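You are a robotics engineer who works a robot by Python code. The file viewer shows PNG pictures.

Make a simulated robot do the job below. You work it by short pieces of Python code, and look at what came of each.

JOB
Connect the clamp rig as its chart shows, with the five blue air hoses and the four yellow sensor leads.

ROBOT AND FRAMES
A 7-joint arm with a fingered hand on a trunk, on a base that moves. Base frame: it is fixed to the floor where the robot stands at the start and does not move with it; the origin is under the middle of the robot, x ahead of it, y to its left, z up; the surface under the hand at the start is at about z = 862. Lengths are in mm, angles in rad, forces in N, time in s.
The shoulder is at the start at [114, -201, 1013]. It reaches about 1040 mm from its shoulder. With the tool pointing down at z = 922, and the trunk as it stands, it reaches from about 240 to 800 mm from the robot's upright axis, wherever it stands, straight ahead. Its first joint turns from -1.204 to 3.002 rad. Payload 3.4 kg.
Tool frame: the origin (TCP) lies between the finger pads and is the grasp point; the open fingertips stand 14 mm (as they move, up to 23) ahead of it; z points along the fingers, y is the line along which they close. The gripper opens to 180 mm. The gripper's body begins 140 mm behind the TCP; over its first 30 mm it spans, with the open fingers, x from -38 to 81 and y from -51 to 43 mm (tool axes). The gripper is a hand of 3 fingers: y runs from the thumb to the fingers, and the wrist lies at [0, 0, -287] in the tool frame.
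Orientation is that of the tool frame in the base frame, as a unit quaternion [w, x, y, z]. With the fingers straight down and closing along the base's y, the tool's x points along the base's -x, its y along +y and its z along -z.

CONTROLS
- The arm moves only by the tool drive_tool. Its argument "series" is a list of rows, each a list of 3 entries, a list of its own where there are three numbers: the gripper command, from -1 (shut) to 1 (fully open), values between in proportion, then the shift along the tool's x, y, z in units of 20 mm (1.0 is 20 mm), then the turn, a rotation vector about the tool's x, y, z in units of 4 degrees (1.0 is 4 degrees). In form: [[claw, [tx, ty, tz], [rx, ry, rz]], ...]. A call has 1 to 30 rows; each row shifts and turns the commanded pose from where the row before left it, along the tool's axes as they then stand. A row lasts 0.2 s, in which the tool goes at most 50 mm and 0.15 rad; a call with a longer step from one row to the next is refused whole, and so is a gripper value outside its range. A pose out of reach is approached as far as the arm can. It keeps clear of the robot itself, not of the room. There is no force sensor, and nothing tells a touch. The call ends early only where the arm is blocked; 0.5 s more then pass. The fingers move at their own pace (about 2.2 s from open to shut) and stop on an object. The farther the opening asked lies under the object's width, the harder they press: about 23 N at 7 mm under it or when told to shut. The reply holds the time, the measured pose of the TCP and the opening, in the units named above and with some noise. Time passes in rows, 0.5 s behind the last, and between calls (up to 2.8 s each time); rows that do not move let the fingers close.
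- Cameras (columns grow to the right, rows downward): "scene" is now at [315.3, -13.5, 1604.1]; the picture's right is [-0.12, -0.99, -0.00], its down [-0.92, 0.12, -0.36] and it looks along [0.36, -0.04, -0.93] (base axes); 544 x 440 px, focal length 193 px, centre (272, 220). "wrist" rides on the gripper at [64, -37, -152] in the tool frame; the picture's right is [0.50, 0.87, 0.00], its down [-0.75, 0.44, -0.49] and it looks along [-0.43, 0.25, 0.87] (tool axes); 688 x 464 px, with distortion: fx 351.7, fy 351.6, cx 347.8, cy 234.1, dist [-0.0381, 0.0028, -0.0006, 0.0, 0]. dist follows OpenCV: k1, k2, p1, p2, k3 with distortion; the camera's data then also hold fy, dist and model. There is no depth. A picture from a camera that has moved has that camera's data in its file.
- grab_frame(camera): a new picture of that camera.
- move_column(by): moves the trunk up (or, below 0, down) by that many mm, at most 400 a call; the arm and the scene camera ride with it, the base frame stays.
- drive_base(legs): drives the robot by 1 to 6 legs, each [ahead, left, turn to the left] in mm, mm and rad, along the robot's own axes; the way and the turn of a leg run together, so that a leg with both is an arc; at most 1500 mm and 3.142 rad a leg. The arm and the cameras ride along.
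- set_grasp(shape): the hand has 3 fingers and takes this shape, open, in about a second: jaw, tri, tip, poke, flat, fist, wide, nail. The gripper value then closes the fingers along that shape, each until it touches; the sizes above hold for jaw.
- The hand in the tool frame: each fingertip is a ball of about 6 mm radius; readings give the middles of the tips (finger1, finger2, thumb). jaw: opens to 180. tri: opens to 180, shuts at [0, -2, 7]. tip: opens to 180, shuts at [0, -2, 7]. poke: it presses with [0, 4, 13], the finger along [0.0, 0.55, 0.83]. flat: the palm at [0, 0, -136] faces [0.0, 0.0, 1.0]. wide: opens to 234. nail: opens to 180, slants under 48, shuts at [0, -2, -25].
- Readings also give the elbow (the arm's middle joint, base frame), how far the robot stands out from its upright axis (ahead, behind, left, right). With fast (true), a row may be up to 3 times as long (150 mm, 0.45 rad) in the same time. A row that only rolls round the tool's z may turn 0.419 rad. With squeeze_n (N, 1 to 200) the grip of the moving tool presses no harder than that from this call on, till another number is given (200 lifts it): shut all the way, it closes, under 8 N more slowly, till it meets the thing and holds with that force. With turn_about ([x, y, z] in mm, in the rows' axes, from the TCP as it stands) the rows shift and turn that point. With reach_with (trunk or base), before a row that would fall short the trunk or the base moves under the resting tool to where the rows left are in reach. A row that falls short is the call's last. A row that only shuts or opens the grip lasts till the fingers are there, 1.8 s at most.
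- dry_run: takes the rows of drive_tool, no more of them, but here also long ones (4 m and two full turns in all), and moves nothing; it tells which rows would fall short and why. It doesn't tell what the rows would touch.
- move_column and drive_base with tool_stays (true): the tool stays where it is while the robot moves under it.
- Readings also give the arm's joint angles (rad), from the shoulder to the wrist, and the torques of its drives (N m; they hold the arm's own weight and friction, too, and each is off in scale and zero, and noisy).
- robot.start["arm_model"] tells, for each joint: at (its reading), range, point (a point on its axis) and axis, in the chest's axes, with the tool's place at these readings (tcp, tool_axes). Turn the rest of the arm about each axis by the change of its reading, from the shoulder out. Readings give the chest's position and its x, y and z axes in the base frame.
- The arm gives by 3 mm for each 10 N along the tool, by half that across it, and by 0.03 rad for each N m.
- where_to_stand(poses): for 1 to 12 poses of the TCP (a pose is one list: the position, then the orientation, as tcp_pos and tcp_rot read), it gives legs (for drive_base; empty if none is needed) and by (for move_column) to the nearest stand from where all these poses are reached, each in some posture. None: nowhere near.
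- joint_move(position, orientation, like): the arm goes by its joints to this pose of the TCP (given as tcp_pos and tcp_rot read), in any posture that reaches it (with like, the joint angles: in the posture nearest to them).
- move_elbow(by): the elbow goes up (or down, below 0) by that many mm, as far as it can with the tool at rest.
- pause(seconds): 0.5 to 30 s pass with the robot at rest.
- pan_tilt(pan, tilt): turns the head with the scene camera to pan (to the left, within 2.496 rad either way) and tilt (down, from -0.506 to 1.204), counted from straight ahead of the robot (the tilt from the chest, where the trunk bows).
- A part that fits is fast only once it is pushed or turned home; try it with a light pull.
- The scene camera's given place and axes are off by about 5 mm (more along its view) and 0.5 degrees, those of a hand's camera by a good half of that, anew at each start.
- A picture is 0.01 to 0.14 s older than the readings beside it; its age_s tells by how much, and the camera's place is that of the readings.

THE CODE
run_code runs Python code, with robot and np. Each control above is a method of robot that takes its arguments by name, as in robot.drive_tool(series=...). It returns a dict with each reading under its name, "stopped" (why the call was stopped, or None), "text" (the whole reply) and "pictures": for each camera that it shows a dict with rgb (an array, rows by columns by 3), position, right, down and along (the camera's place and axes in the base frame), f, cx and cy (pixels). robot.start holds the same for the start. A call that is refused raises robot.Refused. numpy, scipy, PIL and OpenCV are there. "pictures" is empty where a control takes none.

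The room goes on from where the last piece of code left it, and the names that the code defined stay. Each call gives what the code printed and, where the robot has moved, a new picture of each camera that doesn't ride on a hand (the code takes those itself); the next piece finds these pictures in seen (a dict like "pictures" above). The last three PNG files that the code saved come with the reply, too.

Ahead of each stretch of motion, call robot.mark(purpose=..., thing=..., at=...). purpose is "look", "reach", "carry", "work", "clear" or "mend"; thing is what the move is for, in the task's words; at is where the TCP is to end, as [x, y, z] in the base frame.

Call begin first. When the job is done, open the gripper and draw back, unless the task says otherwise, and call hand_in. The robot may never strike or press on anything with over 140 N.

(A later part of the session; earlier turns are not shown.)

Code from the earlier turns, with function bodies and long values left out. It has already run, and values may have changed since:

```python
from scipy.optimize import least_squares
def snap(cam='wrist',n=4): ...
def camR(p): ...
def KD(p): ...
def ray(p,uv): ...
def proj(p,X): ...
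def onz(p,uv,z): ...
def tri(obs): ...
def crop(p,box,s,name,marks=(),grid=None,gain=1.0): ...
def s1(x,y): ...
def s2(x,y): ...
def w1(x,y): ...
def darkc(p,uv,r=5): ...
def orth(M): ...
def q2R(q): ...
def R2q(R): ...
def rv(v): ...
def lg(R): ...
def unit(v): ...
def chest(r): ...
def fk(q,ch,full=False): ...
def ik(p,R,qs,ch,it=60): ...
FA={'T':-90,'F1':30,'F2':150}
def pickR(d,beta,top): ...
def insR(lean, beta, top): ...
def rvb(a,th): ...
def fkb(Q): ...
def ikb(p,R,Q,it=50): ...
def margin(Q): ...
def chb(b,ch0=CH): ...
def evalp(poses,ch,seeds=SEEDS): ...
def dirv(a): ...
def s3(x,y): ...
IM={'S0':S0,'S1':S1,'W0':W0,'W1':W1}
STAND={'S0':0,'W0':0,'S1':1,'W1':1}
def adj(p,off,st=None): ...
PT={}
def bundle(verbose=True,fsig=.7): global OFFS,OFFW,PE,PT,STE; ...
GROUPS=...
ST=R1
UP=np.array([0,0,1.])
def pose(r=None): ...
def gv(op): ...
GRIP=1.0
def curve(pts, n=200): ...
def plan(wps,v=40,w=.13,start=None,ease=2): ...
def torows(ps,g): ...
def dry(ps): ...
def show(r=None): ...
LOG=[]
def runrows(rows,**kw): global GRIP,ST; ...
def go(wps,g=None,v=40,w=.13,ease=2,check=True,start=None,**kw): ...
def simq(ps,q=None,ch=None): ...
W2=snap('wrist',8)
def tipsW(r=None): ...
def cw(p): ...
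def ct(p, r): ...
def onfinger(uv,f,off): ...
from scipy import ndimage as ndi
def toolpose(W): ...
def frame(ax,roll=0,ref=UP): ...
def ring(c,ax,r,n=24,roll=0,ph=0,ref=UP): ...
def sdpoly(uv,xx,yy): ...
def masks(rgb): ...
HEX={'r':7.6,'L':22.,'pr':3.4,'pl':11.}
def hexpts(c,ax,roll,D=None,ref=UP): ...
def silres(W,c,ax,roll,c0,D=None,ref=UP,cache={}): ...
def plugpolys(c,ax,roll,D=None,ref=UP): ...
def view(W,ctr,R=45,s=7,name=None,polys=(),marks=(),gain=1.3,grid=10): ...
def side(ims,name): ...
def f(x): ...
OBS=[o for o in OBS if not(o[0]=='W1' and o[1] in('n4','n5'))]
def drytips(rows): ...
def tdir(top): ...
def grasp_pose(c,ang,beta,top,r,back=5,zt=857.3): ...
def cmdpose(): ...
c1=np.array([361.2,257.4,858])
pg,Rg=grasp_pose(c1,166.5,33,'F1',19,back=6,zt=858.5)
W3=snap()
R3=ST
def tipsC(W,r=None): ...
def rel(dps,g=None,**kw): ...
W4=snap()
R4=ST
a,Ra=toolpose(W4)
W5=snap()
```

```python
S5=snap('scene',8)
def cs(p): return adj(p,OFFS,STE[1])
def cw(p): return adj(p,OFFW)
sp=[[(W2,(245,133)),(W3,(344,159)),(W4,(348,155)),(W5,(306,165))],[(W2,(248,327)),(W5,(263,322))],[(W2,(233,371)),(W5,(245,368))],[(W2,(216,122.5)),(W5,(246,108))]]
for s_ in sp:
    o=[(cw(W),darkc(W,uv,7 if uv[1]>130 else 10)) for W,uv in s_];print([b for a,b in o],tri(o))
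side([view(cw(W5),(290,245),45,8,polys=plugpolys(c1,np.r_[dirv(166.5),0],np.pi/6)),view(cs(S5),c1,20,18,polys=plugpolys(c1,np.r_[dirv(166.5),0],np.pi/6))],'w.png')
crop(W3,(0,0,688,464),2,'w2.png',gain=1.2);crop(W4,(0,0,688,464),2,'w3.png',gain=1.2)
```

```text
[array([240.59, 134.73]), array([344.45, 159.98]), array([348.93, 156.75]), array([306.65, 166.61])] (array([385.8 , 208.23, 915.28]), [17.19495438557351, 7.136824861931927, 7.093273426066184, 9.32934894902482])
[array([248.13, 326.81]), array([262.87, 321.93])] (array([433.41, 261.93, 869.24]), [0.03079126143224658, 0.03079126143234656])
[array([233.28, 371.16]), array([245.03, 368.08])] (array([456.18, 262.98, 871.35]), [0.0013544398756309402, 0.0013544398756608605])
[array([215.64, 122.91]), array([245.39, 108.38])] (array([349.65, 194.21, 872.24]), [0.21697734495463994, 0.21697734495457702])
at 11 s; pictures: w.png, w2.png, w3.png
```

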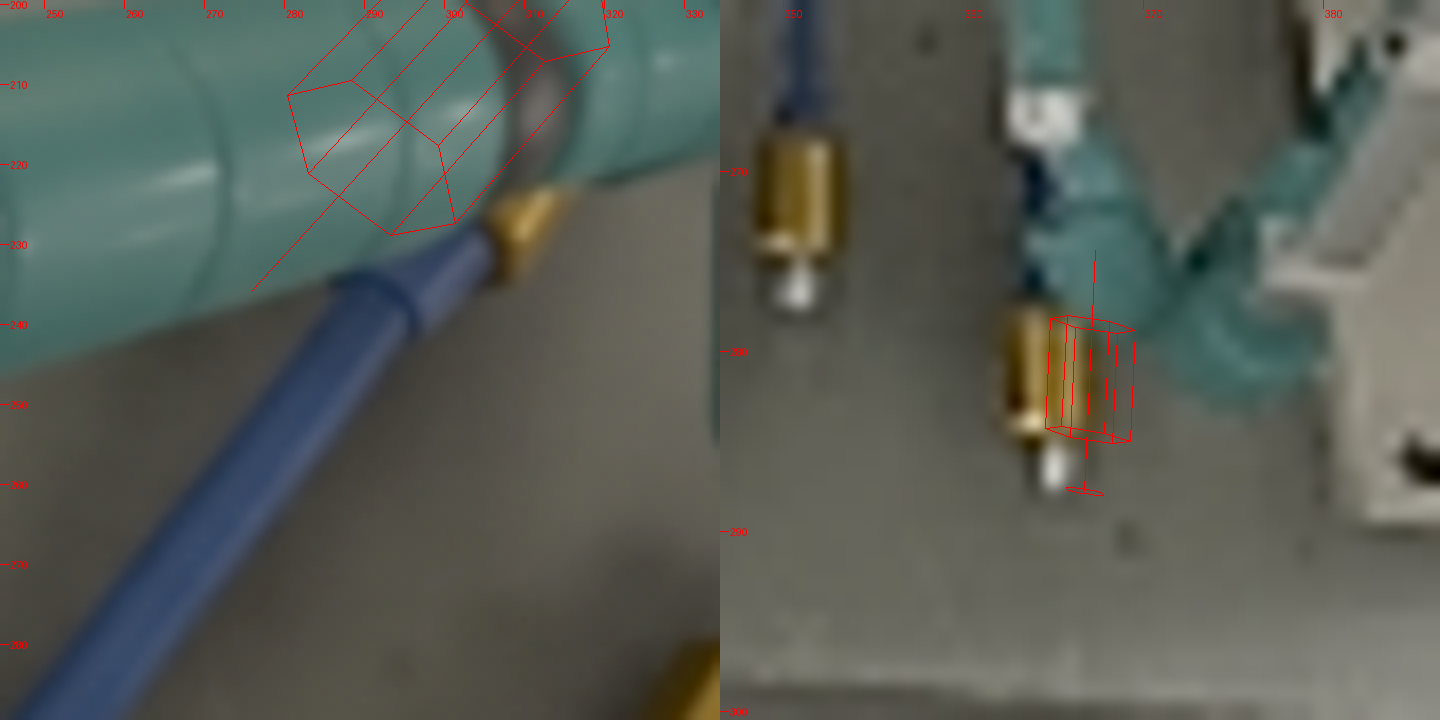

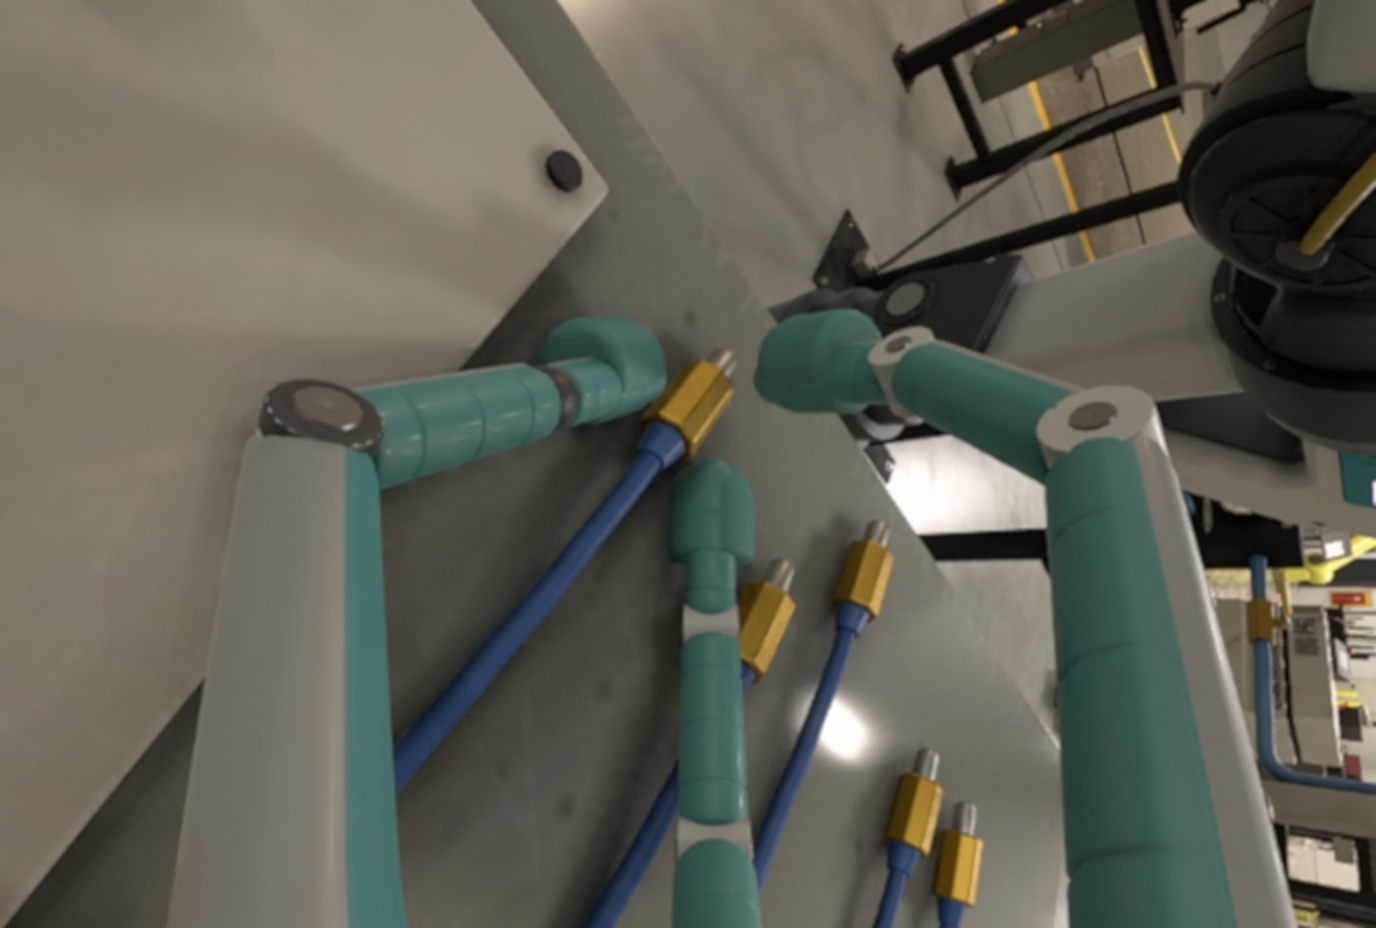

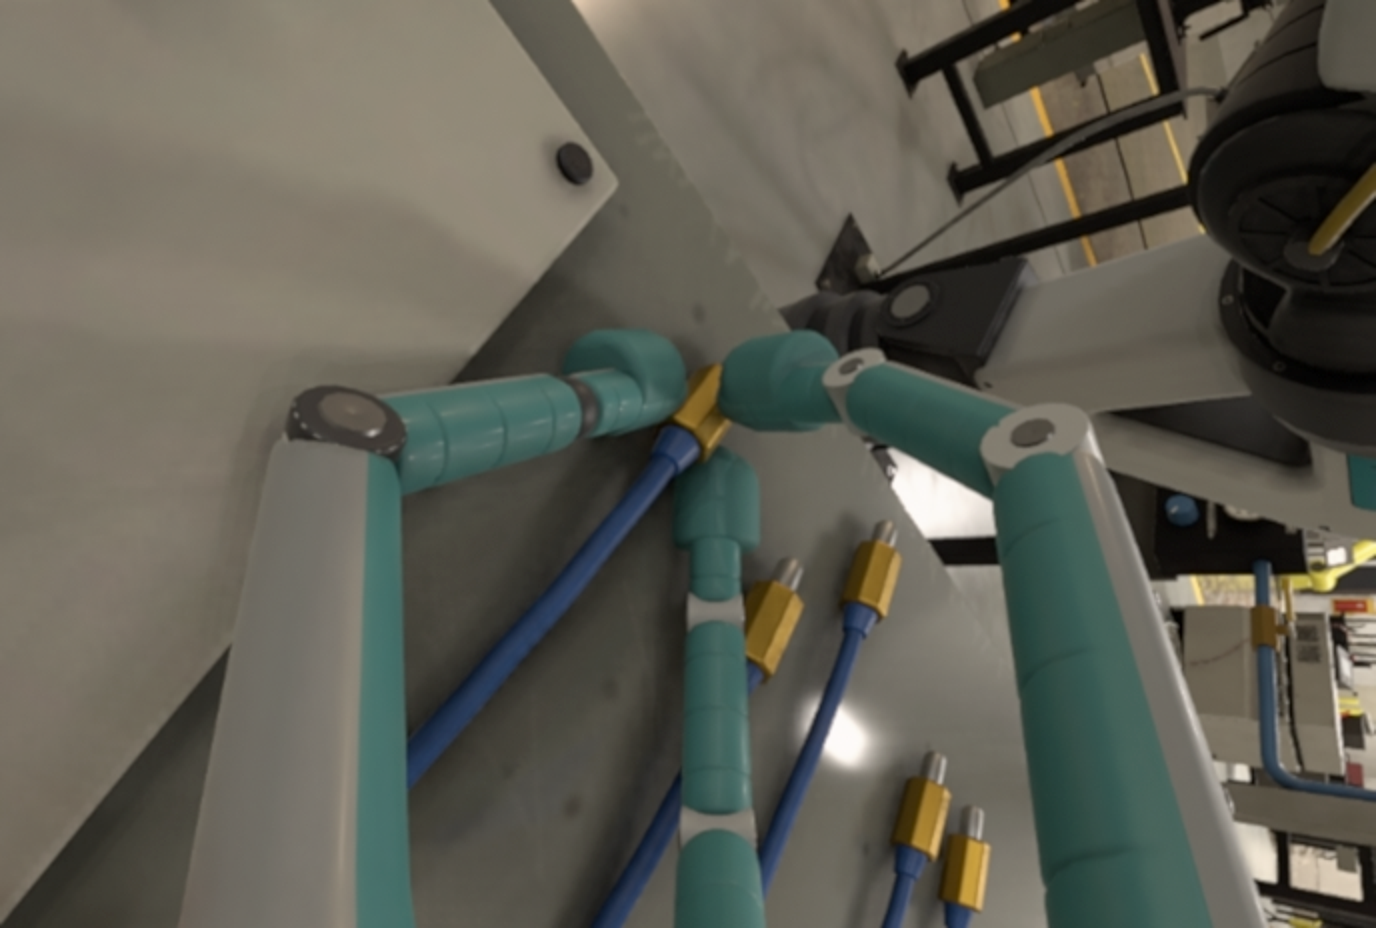

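```python
for n_,W in (('W3',W3),('W4',W4),('W5',W5)): IM[n_]=W;STAND[n_]=1
new={'stB':{'W3':(344,160),'W4':(349,157),'W5':(306.6,166.6)},'stC':{'W2':(248,327),'W3':(302,345),'W4':(305,344),'W5':(263,322)},'stD':{'W2':(233,371),'W3':(283,402),'W4':(286,403),'W5':(245,368)},'stA':{'W2':(245,133),'W3':(307,107),'W4':(312,106)},'scNL':{'W3':(282,85),'W4':(287,81),'W5':(246,108)}}
def darkc2(p,uv,r):
    a=ndi.gaussian_filter(p['rgb'].astype(float).mean(2),r*.45)-ndi.gaussian_filter(p['rgb'].astype(float).mean(2),r*.9)
    u,v=int(round(uv[0])),int(round(uv[1]));sub=a[v-3:v+4,u-3:u+4];j,i=np.unravel_index(sub.argmin(),sub.shape);u+=i-3;v+=j-3
    return np.array([u+.5*(a[v,u-1]-a[v,u+1])/(a[v,u-1]-2*a[v,u]+a[v,u+1]),v+.5*(a[v-1,u]-a[v+1,u])/(a[v-1,u]-2*a[v,u]+a[v+1,u])])
for k,dd in new.items():
    o=[]
    for i,uv in dd.items():
        u=darkc(IM[i],uv,12) if k=='scNL' else darkc2(IM[i],uv,5);OBS.append((i,k,u,.6));o.append((cw(IM[i]),u))
    print(k,[b for a,b in o],tri(o))
GROUPS.append(['stA','stB','stC','stD'])
s=bundle(False);print(OFFW);print({k:PT[k] for k in ['stA','stB','stC','stD','scNL','n2','P','AIR']});print(dict(zip(IM,PE.round(2))))
print([ (l['time_s']) for l in LOG]); print(robot.grab_frame(camera='wrist')['text'],robot.grab_frame(camera='wrist')['taken'])
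```

```text
stB [array([344.75, 158.51]), array([348.92, 156.25]), array([306.35, 165.73])] (array([329.7 , 250.05, 850.87]), [1.039491571292805, 0.8036210749014125, 0.26121502892141096])
stC [array([248.19, 326.95]), array([301.46, 344.36]), array([304.31, 343.4 ]), array([262.76, 322.25])] (array([430.06, 271.7 , 852.64]), [1.3133530330692191, 0.442265133502286, 1.5970271548728017, 0.575310727381074])
stD [array([233.28, 371.43]), array([282.33, 403.28]), array([285.52, 403.1 ]), array([244.73, 368.15])] (array([455.24, 274.25, 852.9 ]), [1.185053213537262, 0.4867751889184275, 1.282502299479207, 0.5895785468071566])
stA [array([250.81, 131.18]), array([298.05, 102.13]), array([312.92,  99.35])] (array([323.51, 215.27, 848.86]), [3.3183216709065424, 3.7667921910176467, 2.118077086668777])
scNL [array([280.86,  85.58]), array([286.  ,  81.81]), array([245.32, 108.39])] (array([343.09, 195.91, 863.85]), [0.6735436835330841, 0.745084212147585, 0.11540999303089715])
[-2.89 -0.78 -0.75  0.2  -0.6  -0.37]
{'stA': array([324.77, 215.36, 852.16]), 'stB': array([330.95, 250.22, 852.17]), 'stC': array([430.26, 272.94, 852.16]), 'stD': array([455.72, 275.71, 852.19]), 'scNL': array([342.78, 196.46, 863.51]), 'n2': array([397.19, 308.13, 858.37]), 'P': array([626.  , 146.  , 896.55]), 'AIR': array([515.59, 151.65, 903.41])}
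{'S0': array([-0.04, -0.05, -0.02,  0.08, -0.05, -0.12]), 'S1': array([ 0.03,  0.07,  0.02, -0.08,  0.01,  0.14]), 'W0': array([-0.01, -0.07,  0.  ,  0.03, -0.08,  0.08]), 'W1': array([-0.03,  0.09,  0.02, -0.09, -0.  , -0.14]), 'W2': array([ 0.23, -0.67,  0.06,  0.56,  0.13, -0.11]), 'S2': array([ 0.,  0.,  0., -0.,  0., -0.]), 'W3': array([-0.22, -0.27, -0.01,  0.14, -0.05,  0.27]), 'W4': array([ 0.2 ,  0.89, -0.06, -0.39,  0.09, -0.26]), 'W5': array([-0.2 ,  0.15, -0.02, -0.18, -0.12,  0.14])}
[6.8, 8.4, 9.7, 11.1]
taken
at 11 s; pictures: none, as the robot has not moved
```

```python
W=cw(W5)
for uv in [(291,236.5),(272,260),(240,305)]: print(onz(W,uv,858.7))
print(onz(cs(S5),(364.2,281.2),858.7),onz(cs(S5),(364.5,286.7),858.7))
b=onz(W,(291,236.5),858.7);c1=b+18.5*np.r_[dirv(166),0];print(c1)
def cur(W=None):
    W=W or robot.grab_frame(camera='wrist')['pictures']['wrist'];a,Ra=toolpose(W);p,R=pose();return (2*a+p)/3,Ra
pg,Rg=grasp_pose(c1,166.5,33,'F1',20,back=4,zt=859.5)
robot.mark(purpose='mend',thing='near plug of the first blue air hose',at=pg.tolist())
go([(pg+[0,0,30],Rg),(pg,Rg)],g=gv(28),v=12,start=cur())
W6=snap();print(tipsC(W6),'cmd',cmdpose()-pg)
view(cw(W6),(352,215),80,6,'w.png',polys=plugpolys(c1,np.r_[dirv(166.5),0],np.pi/6),marks=[tuple(proj(cw(W6),t)) for t in tipsC(W6)])
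```

```text
[380.59 259.13 858.7 ]
[399.63 255.27 858.7 ]
[429.82 251.05 858.7 ]
[361.6  266.71 858.7 ] [342.62 269.19 858.7 ]
[362.64 263.6  858.7 ]
t 12.7 tcp [368.7, 263.1, 870.9] open 28.1 tips [[17.1, 10.2, 6.6], [-18.1, 9.6, 6.3], [-0.4, -20.8, 7.1]] 
  q [-0.138, 2.215, -0.059, 1.777, -0.579, 1.843, 1.471] tq [14.72, 14.72, 6.91, -3.95, 0.71, 0.71, -0.12] elbow [304.3, 95.6, 1205.5] stop None
  rows 6 err [ 1.35  0.63 -1.07] [ 0.12 -0.11 -0.1 ]
[[352.24 266.45 884.49]
 [372.85 279.03 858.86]
 [363.73 245.05 858.47]] cmd [-0.16 -0.56 -2.19]
at 13 s; pictures: scene, w.png
```

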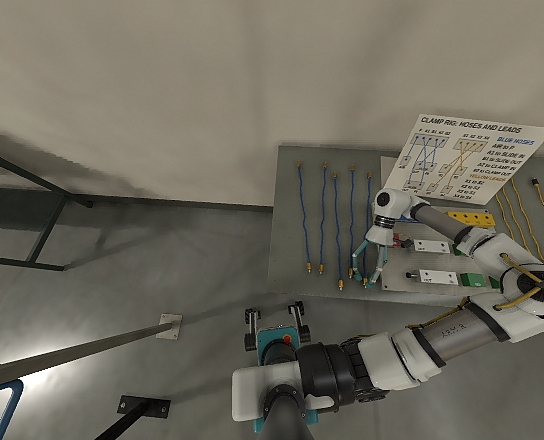

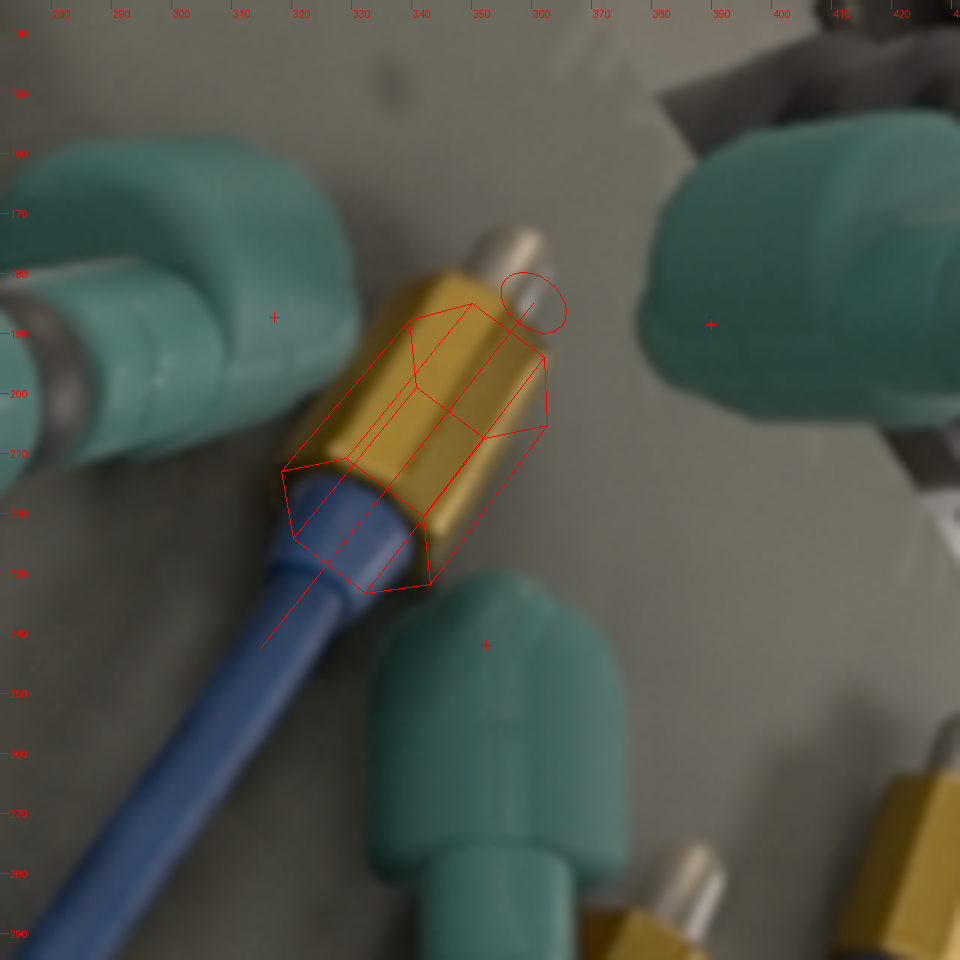

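```python
HEX.update(L=24.,pl=12.,pr=3.6,r=7.7)
def force(r,r0):
    # rough change of the force on the TCP from the torque change
    x,R,P,A=fk(np.array(r['joint angles']),chest(r),True);J=np.cross(A,x-P)/1000;dt=np.array(r['joint torques'])-np.array(r0['joint torques'])
    w=np.array([.5,.5,.7,.7,2,2,2]);return np.linalg.lstsq(-J*w[:,None],dt*w,rcond=None)[0]
R6=ST
rel([[0,0,-2.5]]);W7=snap();print(tipsC(W7),'cmd-cam',cmdpose()-toolpose(W7)[0],'F',force(ST,R6),'first try F',force(R4,R3))
view(cw(W7),(352,215),80,6,'w.png',marks=[tuple(proj(cw(W7),t)) for t in tipsC(W7)])
```

```text
t 13.3 tcp [367.9, 263.4, 869.5] open 28.1 tips [[17.1, 10.2, 6.6], [-17.1, 9.9, 7.1], [0.1, -19.7, 7.5]] 
  q [-0.14, 2.213, -0.059, 1.778, -0.581, 1.84, 1.471] tq [13.63, 15.07, 6.71, -4.06, 0.61, 0.06, -0.19] elbow [301.9, 99.2, 1203.7] stop None
[[351.85 266.71 881.95]
 [371.2  279.33 856.73]
 [362.67 246.18 856.55]] cmd-cam [-0.07 -0.77 -1.57] F [-0.28 -0.9   2.45] first try F [-0.76  1.12  0.88]
at 13 s; pictures: scene, w.png
```

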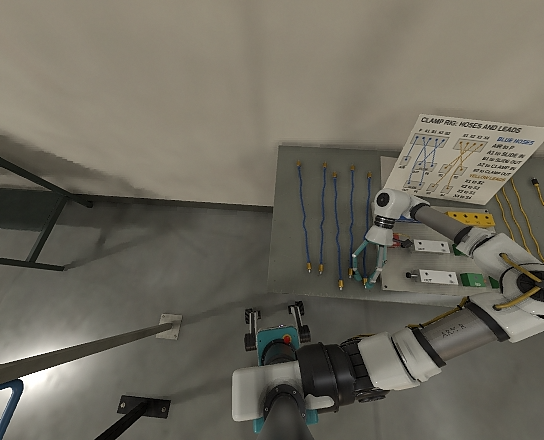

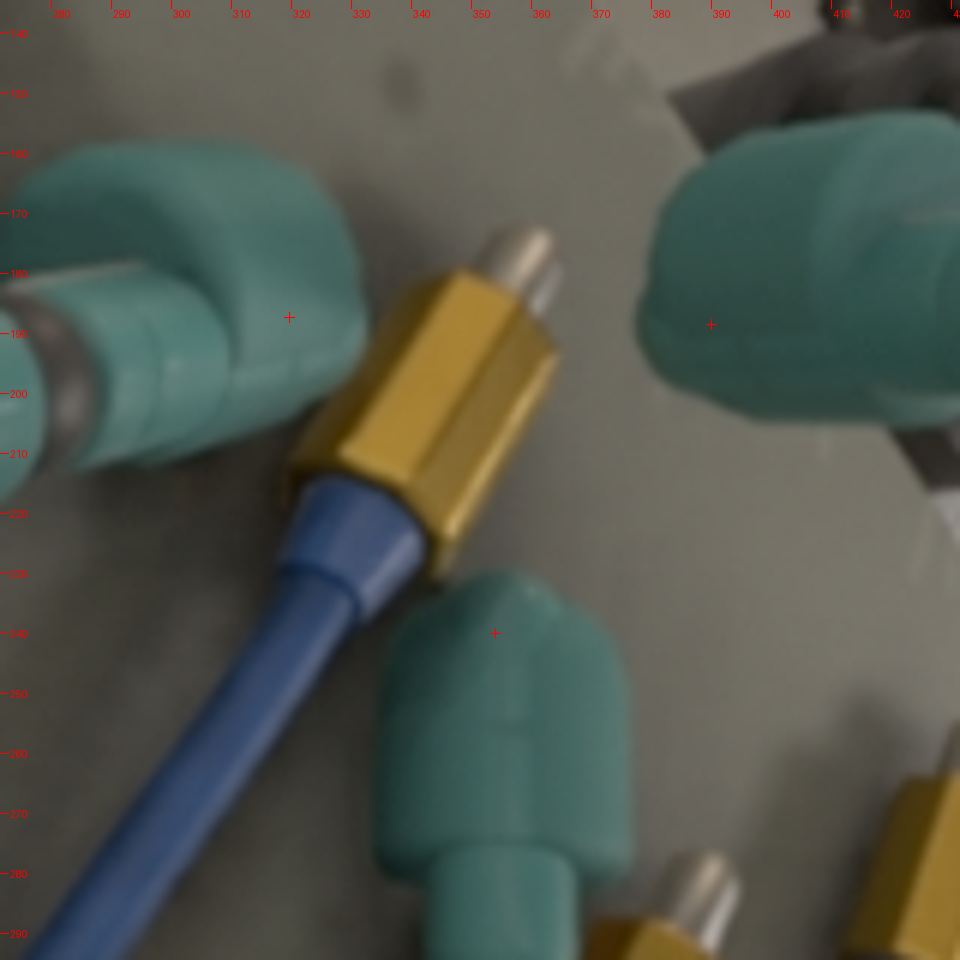

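```python
rel([[0,0,-1.8],[0,0,0]],g=gv(11));W8=snap();R8=ST;print(tipsC(W8),'cmd-cam',cmdpose()-toolpose(W8)[0],'F',force(ST,R6))
ft=np.array(ST['fingertips']);print('radii',np.hypot(ft[:,0],ft[:,1]),'sep',np.linalg.norm(ft[1]-ft[2]))
view(cw(W8),(352,215),80,6,'w.png',marks=[tuple(proj(cw(W8),t)) for t in tipsC(W8)])
```

```text
t 14.3 tcp [367.8, 261.9, 866.9] open 15.4 tips [[5.7, 2.5, 4.3], [-9.5, 7.4, 5.4], [0.3, -11.8, 5.6]] 
  q [-0.143, 2.213, -0.061, 1.78, -0.585, 1.834, 1.471] tq [14.64, 14.59, 6.7, -3.96, 0.59, 0.38, -0.08] elbow [305.0, 96.8, 1203.4] stop None
[[359.25 262.79 871.37]
 [366.83 273.15 861.81]
 [362.16 252.14 860.72]] cmd-cam [ 1.14 -1.45 -0.02] F [-0.12 -0.23  1.3 ]
radii [ 6.22 12.04 11.8 ] sep 21.55736533067063
at 14 s; pictures: scene, w.png
```

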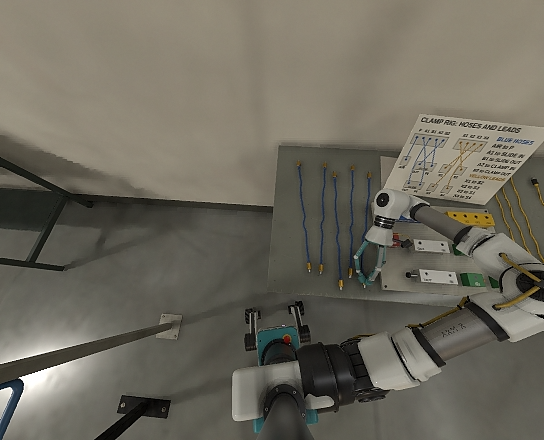

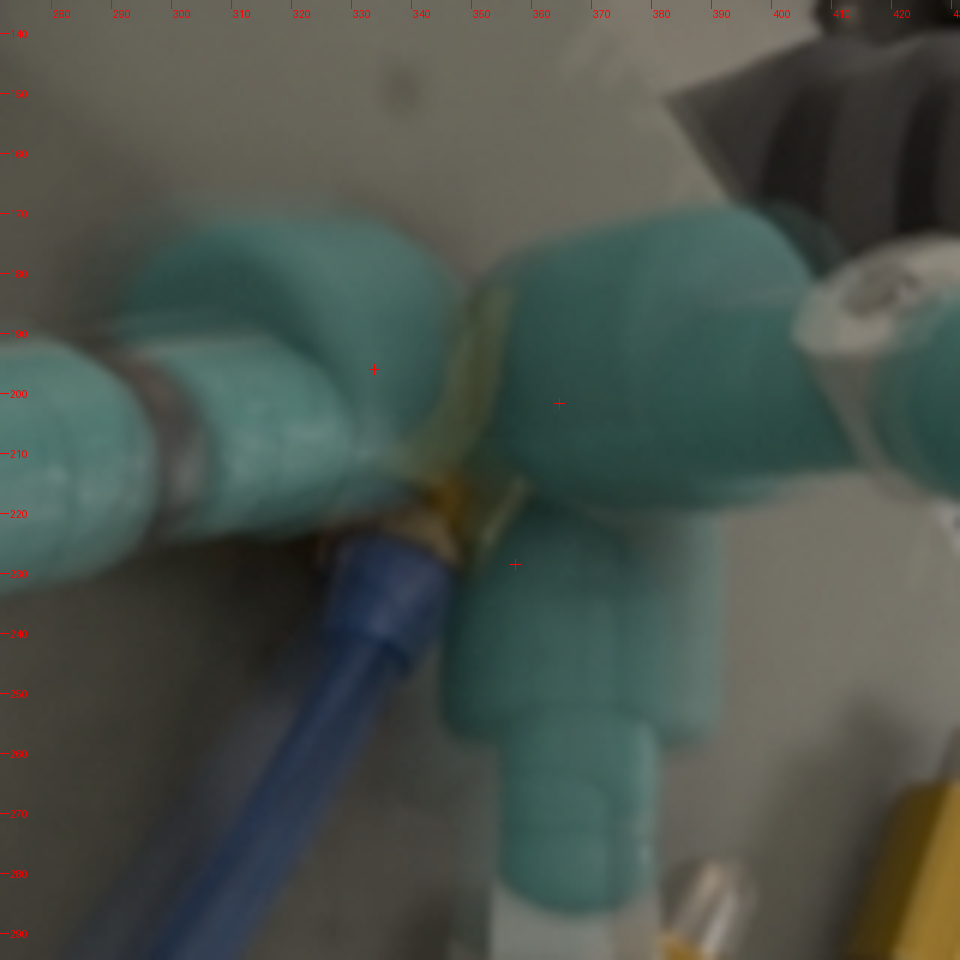

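```python
W9=snap();print(W9['spread'],W8['spread'],W9['age_s'],toolpose(W9)[0],toolpose(W8)[0]);r=robot.grab_frame(camera='wrist');print(r['text'],r['taken'])
side([view(cw(W9),(352,215),70,6),view(cw(W8),(352,215),70,6)],'w.png')
S9=snap('scene');view(cs(S9),c1,30,14,'s.png')
print(drytips([[GRIP,[0,0,0],[0,0,0]]]))
```

```text
[0. 0. 0.] [0.13 0.72 0.75] 0.044 [366.29 261.36 869.03] [366.19 261.81 868.52]
taken 
[[363. 260. 866.]
 [364. 268. 868.]
 [365. 255. 860.]]
at 14 s; pictures: scene, w.png, s.png
```

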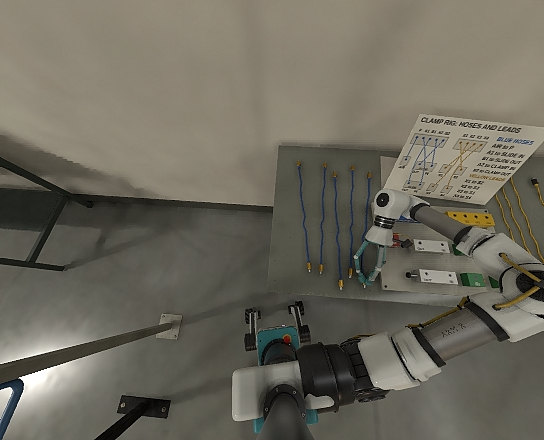

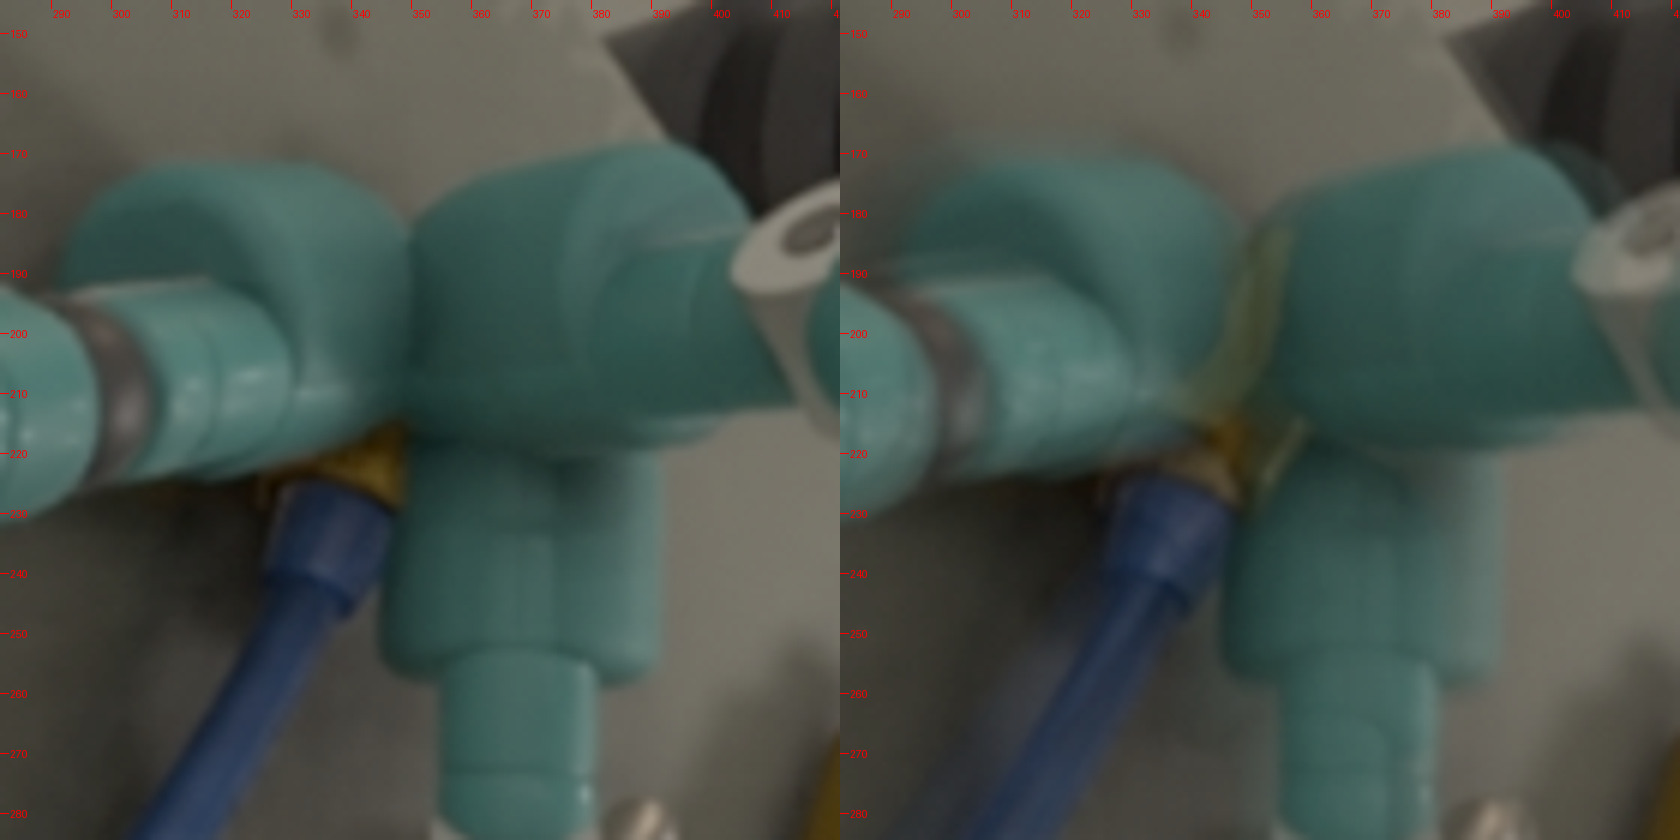

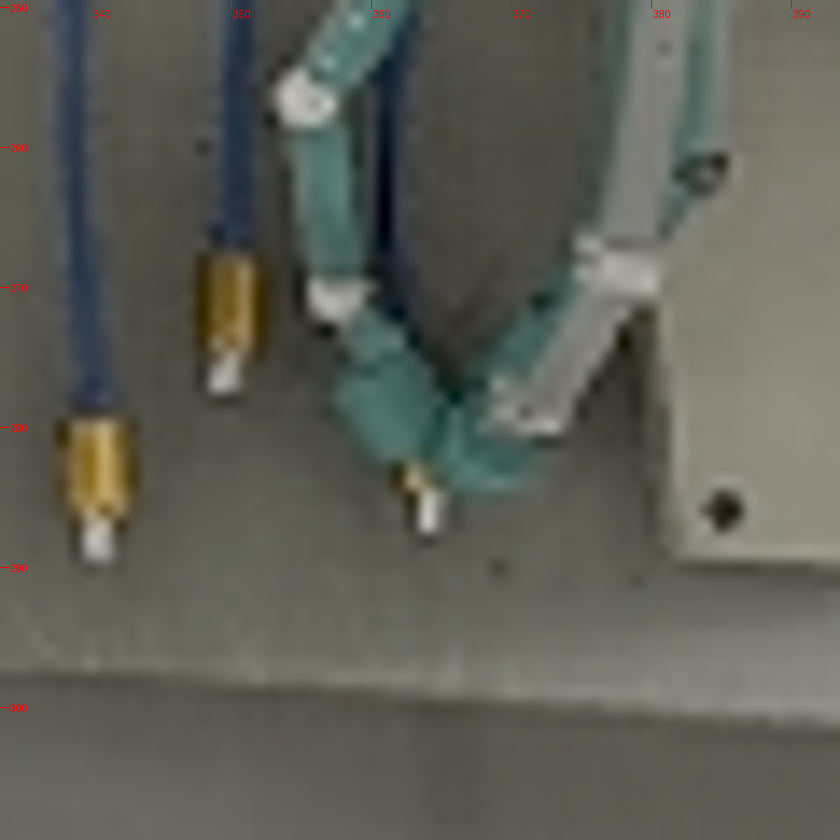

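```python
robot.mark(purpose='mend',thing='near plug of the first blue air hose',at=pg.tolist())
rel([[0,0,3],[0,0,0]],g=gv(28),squeeze_n=5)
def still(cam='wrist',n=4):
    for i in range(40):
        W=snap(cam,n)
        if W['spread'].max()<1e-6: break
    return W
W10=still();print(tipsC(W10),'cmd-cam',cmdpose()-toolpose(W10)[0],toolpose(W10)[0])
view(cw(W10),(352,215),80,6,'w.png',polys=plugpolys(c1,np.r_[dirv(170),0],np.pi/6),marks=[tuple(proj(cw(W10),t)) for t in tipsC(W10)])
```

```text
t 15.4 tcp [366.2, 262.8, 869.8] open 28.7 tips [[17.8, 10.0, 6.8], [-18.7, 12.6, 7.0], [-0.4, -19.4, 7.4]] 
  q [-0.134, 2.211, -0.063, 1.778, -0.583, 1.841, 1.471] tq [14.75, 14.57, 6.95, -3.86, 0.58, 0.65, -0.09] elbow [303.7, 93.8, 1205.2] stop None
[[351.17 266.42 883.42]
 [371.93 282.47 857.92]
 [362.92 246.72 857.54]] cmd-cam [-0.11 -1.19 -1.52] [367.57 262.66 870.01]
at 15 s; pictures: scene, w.png
```

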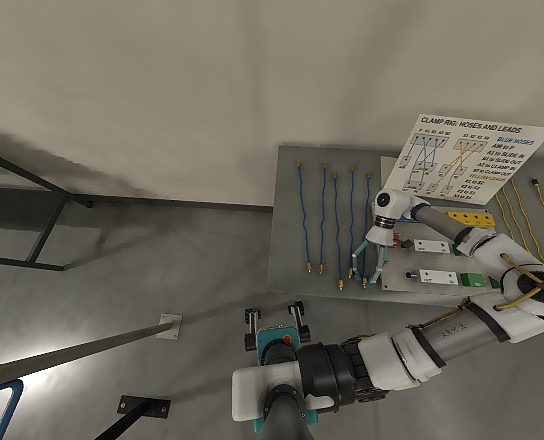

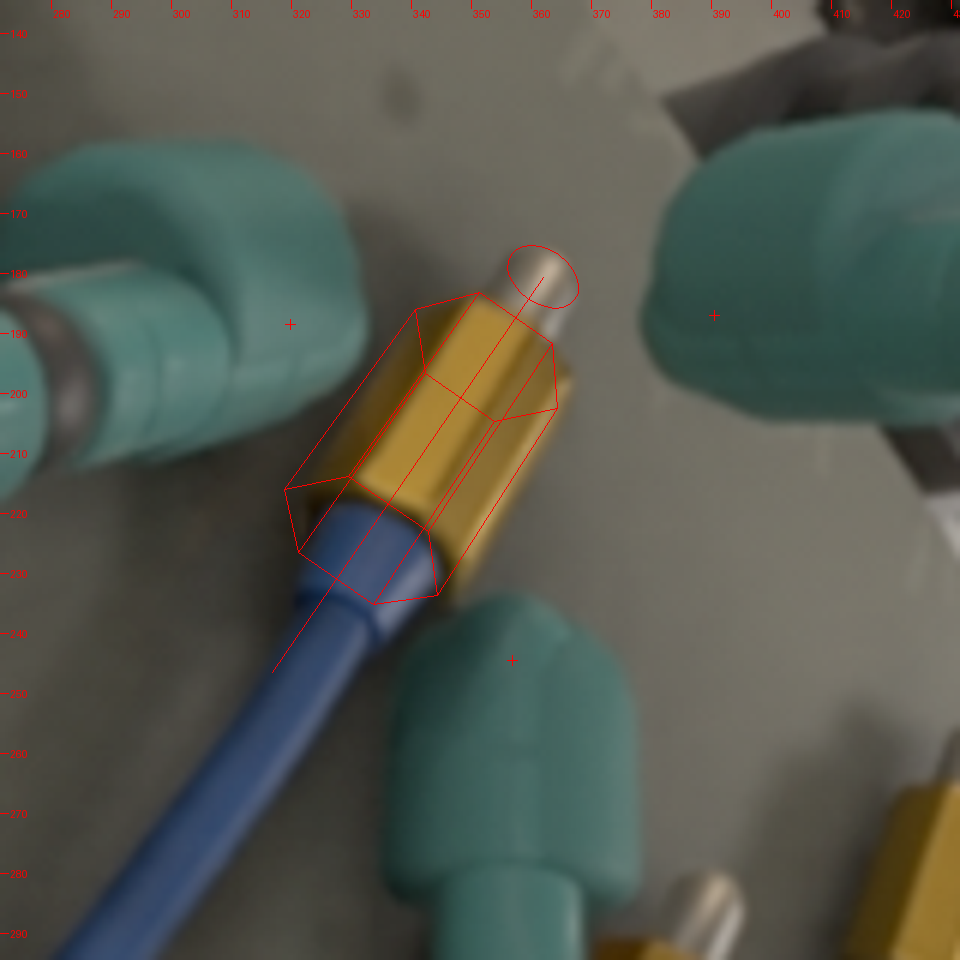

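```python
def state(name='w.png',polys=(),R=80):
    global WL
    WL=still();ft=np.array(ST['fingertips']);a,Ra=toolpose(WL)
    print('tool',a,'tipsW',tipsC(WL).round(1).tolist(),'radii',np.hypot(ft[:,0],ft[:,1]),'seps',[round(float(np.linalg.norm(ft[i]-ft[j])),1) for i,j in((0,1),(0,2),(1,2))])
    return view(cw(WL),(352,210),R,480/R,name,polys=polys,marks=[tuple(proj(cw(WL),t)) for t in tipsC(WL)])
rel([[0,0.5,-1.3],[0,0.3,-1.3],[0,0,0]],g=-1,squeeze_n=5);state();W11=WL
print(drytips([[GRIP,[0,0,0],[0,0,0]]]))
```

```text
t 16.6 tcp [368.4, 262.3, 868.9] open 13.6 tips [[7.1, 4.0, 8.3], [-13.0, 7.9, 7.8], [-0.3, -15.0, 7.3]] 
  q [-0.14, 2.211, -0.063, 1.78, -0.585, 1.838, 1.471] tq [14.23, 15.22, 6.86, -4.29, 0.56, 0.48, -0.12] elbow [303.3, 92.1, 1199.1] stop None
tool [367.18 263.74 867.92] tipsW [[356.1, 266.4, 870.2], [367.9, 277.3, 857.6], [362.3, 251.7, 857.4]] radii [ 8.15 15.21 15.  ] seps [20.5, 20.4, 26.2]
[[357. 265. 868.]
 [369. 276. 856.]
 [363. 250. 856.]]
at 17 s; pictures: scene, w.png
```

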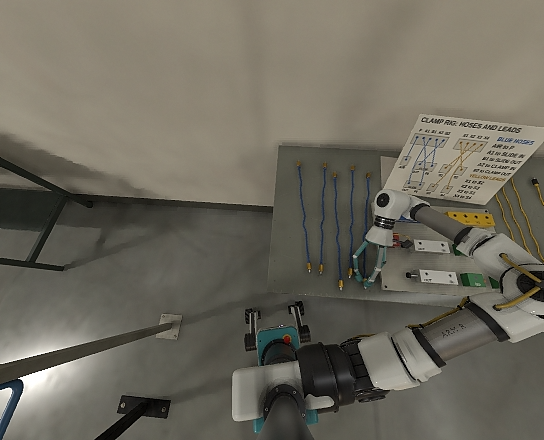

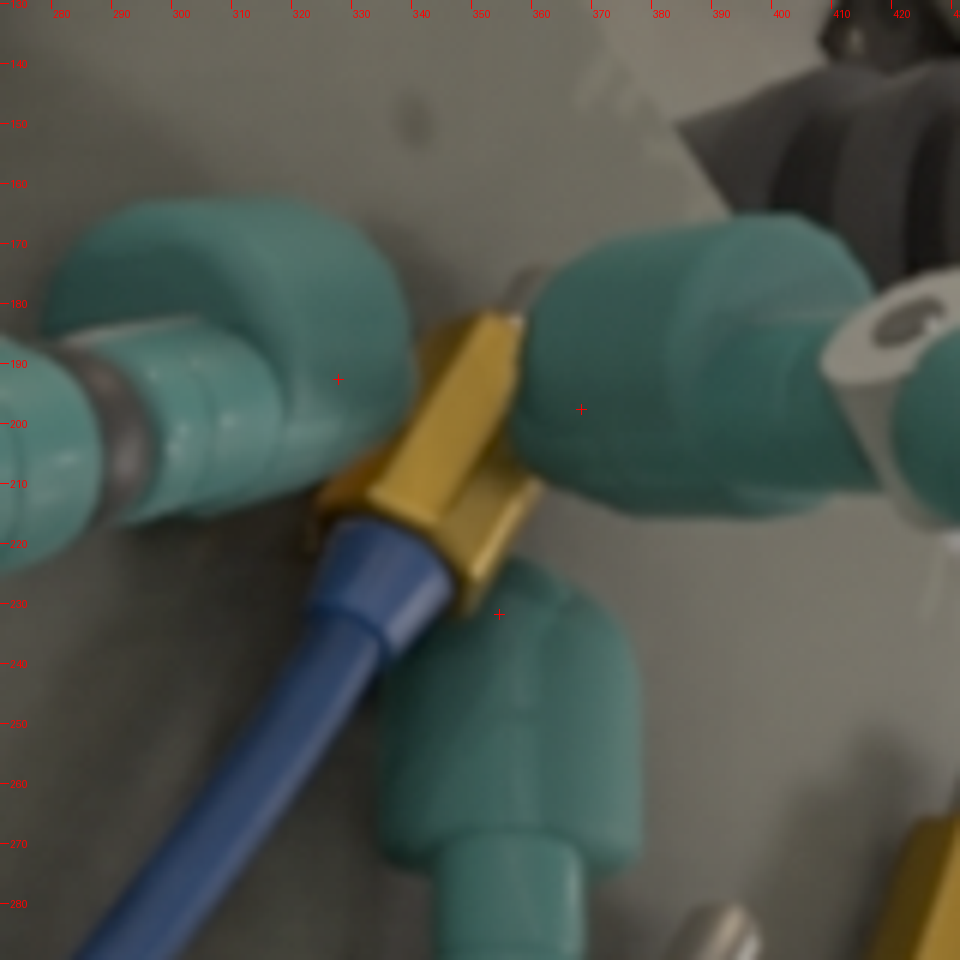

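```python
robot.mark(purpose='carry',thing='near plug of the first blue air hose, to AIR',at=(PT['AIR']+[0,0,25]).tolist())
rel([[0,0,2],[0,0,4],[0,0,6]]);state();W12=WL
print(drytips([[GRIP,[0,0,0],[0,0,0]]]))
```

```text
t 17.9 tcp [367.9, 261.2, 879.3] open 13.6 tips [[5.1, 3.0, 6.3], [-10.6, 7.9, 6.6], [-1.3, -14.0, 6.5]] 
  q [-0.117, 2.217, -0.066, 1.778, -0.576, 1.857, 1.475] tq [15.23, 15.35, 6.74, -4.18, 0.85, 0.96, -0.15] elbow [298.8, 96.5, 1209.0] stop None
tool [367.33 262.84 878.5 ] tipsW [[359.1, 264.9, 880.0], [367.6, 275.3, 870.5], [363.6, 252.0, 868.1]] radii [ 5.92 13.22 14.06] seps [16.4, 18.2, 23.8]
[[359. 265. 880.]
 [368. 275. 870.]
 [363. 251. 868.]]
at 18 s; pictures: scene, w.png
```

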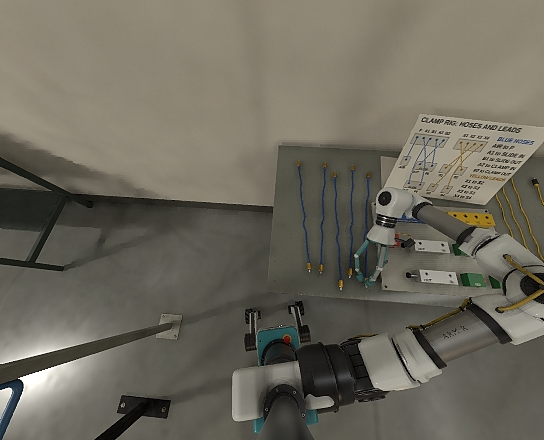

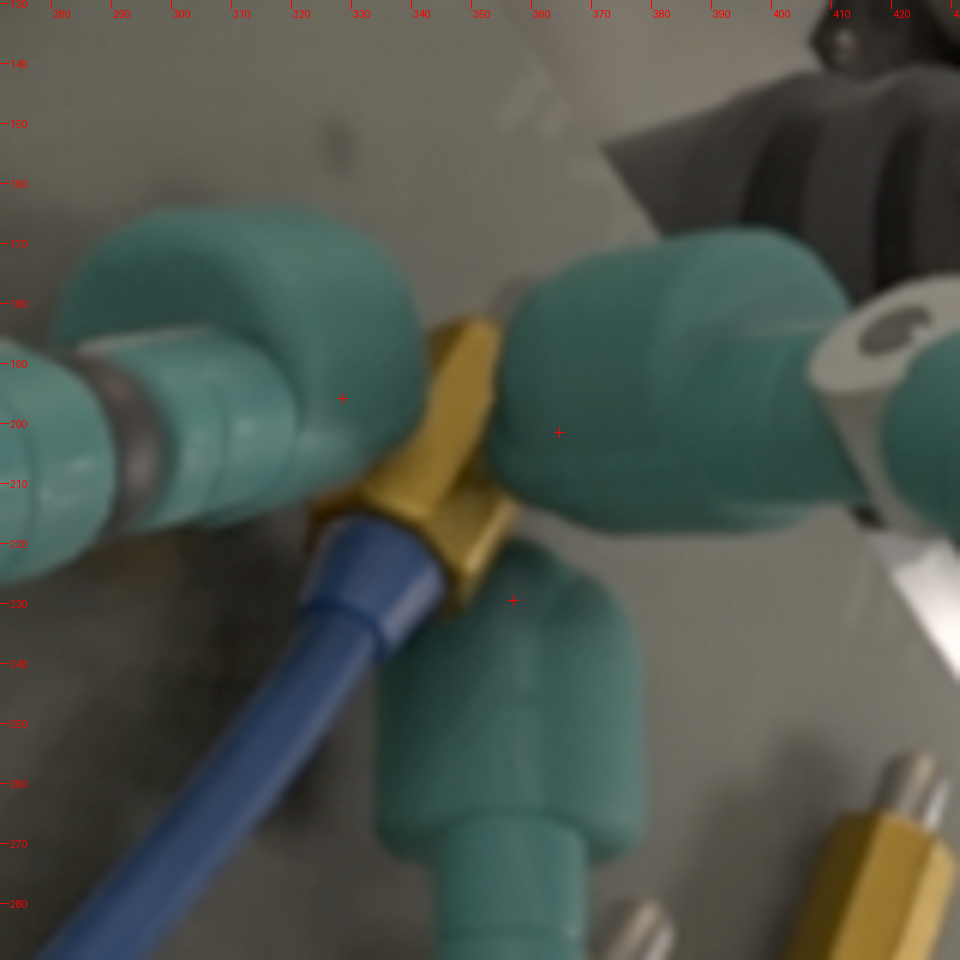

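```python
HEX.update(br0=5.6,br1=4.2,bl=7.,hr=3.,n=6,ch=1.)
def sig(d,s=.55): return 1/(1+np.exp(np.clip(d/s,-30,30)))
def parts(W,c,ax,roll,hd,D,ref):
    ax=unit(ax);f=c+ax*D['L']/2;b=c-ax*D['L']/2;n=D['n']
    F=ring(f,ax,D['r'],n,roll,np.pi/n,ref);Bk=ring(b,ax,D['r'],n,roll,np.pi/n,ref);e=b-ax*D['bl']
    rg=lambda p,a,r: ring(p,a,r,20,0,0,ref)
    P={'pin':np.r_[rg(f,ax,D['pr']),rg(f+ax*(D['pl']-D['ch']),ax,D['pr']),rg(f+ax*D['pl'],ax,D['pr']-D['ch'])],'body':np.r_[F,Bk],'rear':Bk,
       'boot':np.r_[rg(b,ax,D['br0']),rg(e,ax,D['br1'])],'bend':rg(e,ax,D['br1']),'hose':np.r_[rg(e,ax,D['hr']),rg(e+unit(hd)*25,hd,D['hr'])]}
    faces=[]
    for i in range(n):
        j=(i+1)%n;m=(Bk[i]+Bk[j])/2;vis=unit(m-b)@unit(W['position']-m)
        faces.append((np.array([F[i],F[j],Bk[j],Bk[i]]),vis))
    return P,faces
def rendw(W,xx,yy,c,ax,roll,hd,D,ref):
    P,faces=parts(W,c,ax,roll,hd,D,ref);m={k:sig(sdpoly(proj(W,v),xx,yy)) for k,v in P.items()}
    rest=(1-m['hose'])*(1-m['boot']);ws=[m['hose'],m['bend']*(1-m['hose']),np.clip(m['boot']-m['bend'],0,1)*(1-m['hose'])]
    if D['n']==6:
        fs=[sig(sdpoly(proj(W,q),xx,yy))*np.clip(v*8,0,1) if v>0.01 else 0*xx for q,v in faces]+[m['rear']]
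    else: fs=[np.clip(m['body']-m['rear'],0,1),m['rear']]
    tot=np.sum(fs,0)+1e-9;ws+=[f/tot*m['body']*rest for f in fs];ws.append(m['pin']*(1-m['body'])*rest)
    return np.array(ws).T
def prep(W,c,ax,roll,hd,D,ref,grow=3):
    P,_=parts(W,c,ax,roll,hd,D,ref);uv=proj(W,np.concatenate([P['pin'],P['body'],P['boot']]))
    x0,y0=np.maximum(0,uv.min(0)-14).astype(int);x1,y1=np.minimum([688,464],uv.max(0)+14).astype(int)
    rgb=W['rgb'][y0:y1,x0:x1];yy,xx=np.mgrid[y0:y1,x0:x1].astype(float);br,te,bl=masks(rgb)
    sd=np.min([sdpoly(proj(W,P[k]),xx,yy) for k in('pin','body','boot')],0);sh=np.minimum(sd,sdpoly(proj(W,P['hose']),xx,yy))
    tem=ndi.binary_dilation(ndi.binary_opening(te,iterations=1),iterations=2)
    known=(sh>grow)&~tem;a=np.sqrt(rgb.astype(float));bg=np.zeros_like(a);wt=np.zeros(known.shape)
    for s_,k_ in((2,1),(5,.02),(15,.001)):
        wt+=k_*ndi.gaussian_filter(known*1.,s_);bg+=k_*ndi.gaussian_filter(a*known[...,None],(s_,s_,0))
    bg/=wt[...,None]+1e-12;ok=(sd<7)&~tem
    return xx[ok],yy[ok],a[ok],bg[ok]
def appres(W,pre,c,ax,roll,hd,D,ref):
    xx,yy,a,bg=pre;w=rendw(W,xx,yy,c,ax,roll,hd,D,ref);t=a-(1-w.sum(1))[:,None]*bg
    u=(xx-xx.mean())/15;v=(yy-yy.mean())/15
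    A=np.c_[w,w*u[:,None],w*v[:,None]];lam=np.r_[np.full(w.shape[1],1e-3),np.full(2*w.shape[1],.6)]
    return (t-A@np.linalg.solve(A.T@A+np.diag(lam),A.T@t)).ravel()
def polys_(W,c,ax,roll,hd,D,ref):
    P,faces=parts(W,c,ax,roll,hd,D,ref);cl=lambda a:np.r_[a,a[:1]]
    out=[cl(q) for q,v in faces if v>0] if D['n']==6 else [cl(P['body'][:D['n']]),cl(P['rear'])]
    return out+[cl(P['boot'][:20]),cl(P['bend']),(cl(P['pin'][20:40]),'cyan'),(np.array([c,c+unit(ax)*(D['L']/2+D['pl'])]),'cyan')]
def sph(az,el): az,el=np.radians([az,el]);return np.array([np.cos(el)*np.cos(az),np.cos(el)*np.sin(az),np.sin(el)])
Ws=[cw(W7),cw(W10),cw(W3)];keys=['r','L','pr','pl','br0','br1','bl','hr']
x=np.r_[[HEX[k] for k in keys],[361,263,171,.5,-10],[362.5,264.5,171,.5,-15],[360,257.6,166,.5,-10]]
def un(x,i):
    v=x[8+5*i:13+5*i];return np.array([v[0],v[1],857.8]),sph(v[2],0),v[3],sph(v[2]+180+v[4],-8),dict(HEX,**dict(zip(keys,x[:8]))),UP
for it in range(3):
    pres=[prep(W,*un(x,i)) for i,W in enumerate(Ws)]
    x=least_squares(lambda x:np.concatenate([appres(W,pres[i],*un(x,i)) for i,W in enumerate(Ws)]),x,x_scale=np.r_[np.ones(8),[1,1,3,.1,5]*3],loss='soft_l1',f_scale=.5,max_nfev=15).x
    print(x[:8],x[8:].reshape(3,5).tolist())
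side([view(W,un(x,i)[0],40,7,polys=polys_(W,*un(x,i))) for i,W in enumerate(Ws)],'w.png');XC=x
```

```text
[ 7.77 23.72  1.   14.35  5.63  4.05  8.19  3.14] [[361.6623624926938, 262.2046378900009, 172.29350805538425, 0.7495562098470077, 3.4005251764782547], [361.3323958362987, 265.5573527266949, 172.71780589501935, 0.4164261263147429, -0.4850260204569717], [359.08141372203886, 257.21688600157614, 167.9358179265761, 0.4171060901356919, 3.9541530563923564]]
[ 7.78 23.73  1.09 14.21  5.63  4.02  8.14  3.06] [[361.652506242966, 262.17978948731474, 172.3835572951397, 0.7539610234063577, 4.97928426899505], [361.29752134162834, 265.52697516233883, 173.04258227638942, 0.41863920721419834, 7.16412627937086], [359.06503992260707, 257.18566124760787, 168.16289877062974, 0.4230795573872174, 5.762733415325017]]
[ 7.78 23.73  1.08 14.21  5.63  4.02  8.14  3.06] [[361.64938997845735, 262.1778682487922, 172.3941445172866, 0.7545509702552102, 5.106517854967673], [361.29570449310165, 265.5280785448043, 173.04537354626314, 0.4184225293474596, 7.48572277484102], [359.0634604366766, 257.1900841006316, 168.15551287336228, 0.4223225008597263, 5.805049881408819]]
at 18 s; pictures: w.png
```

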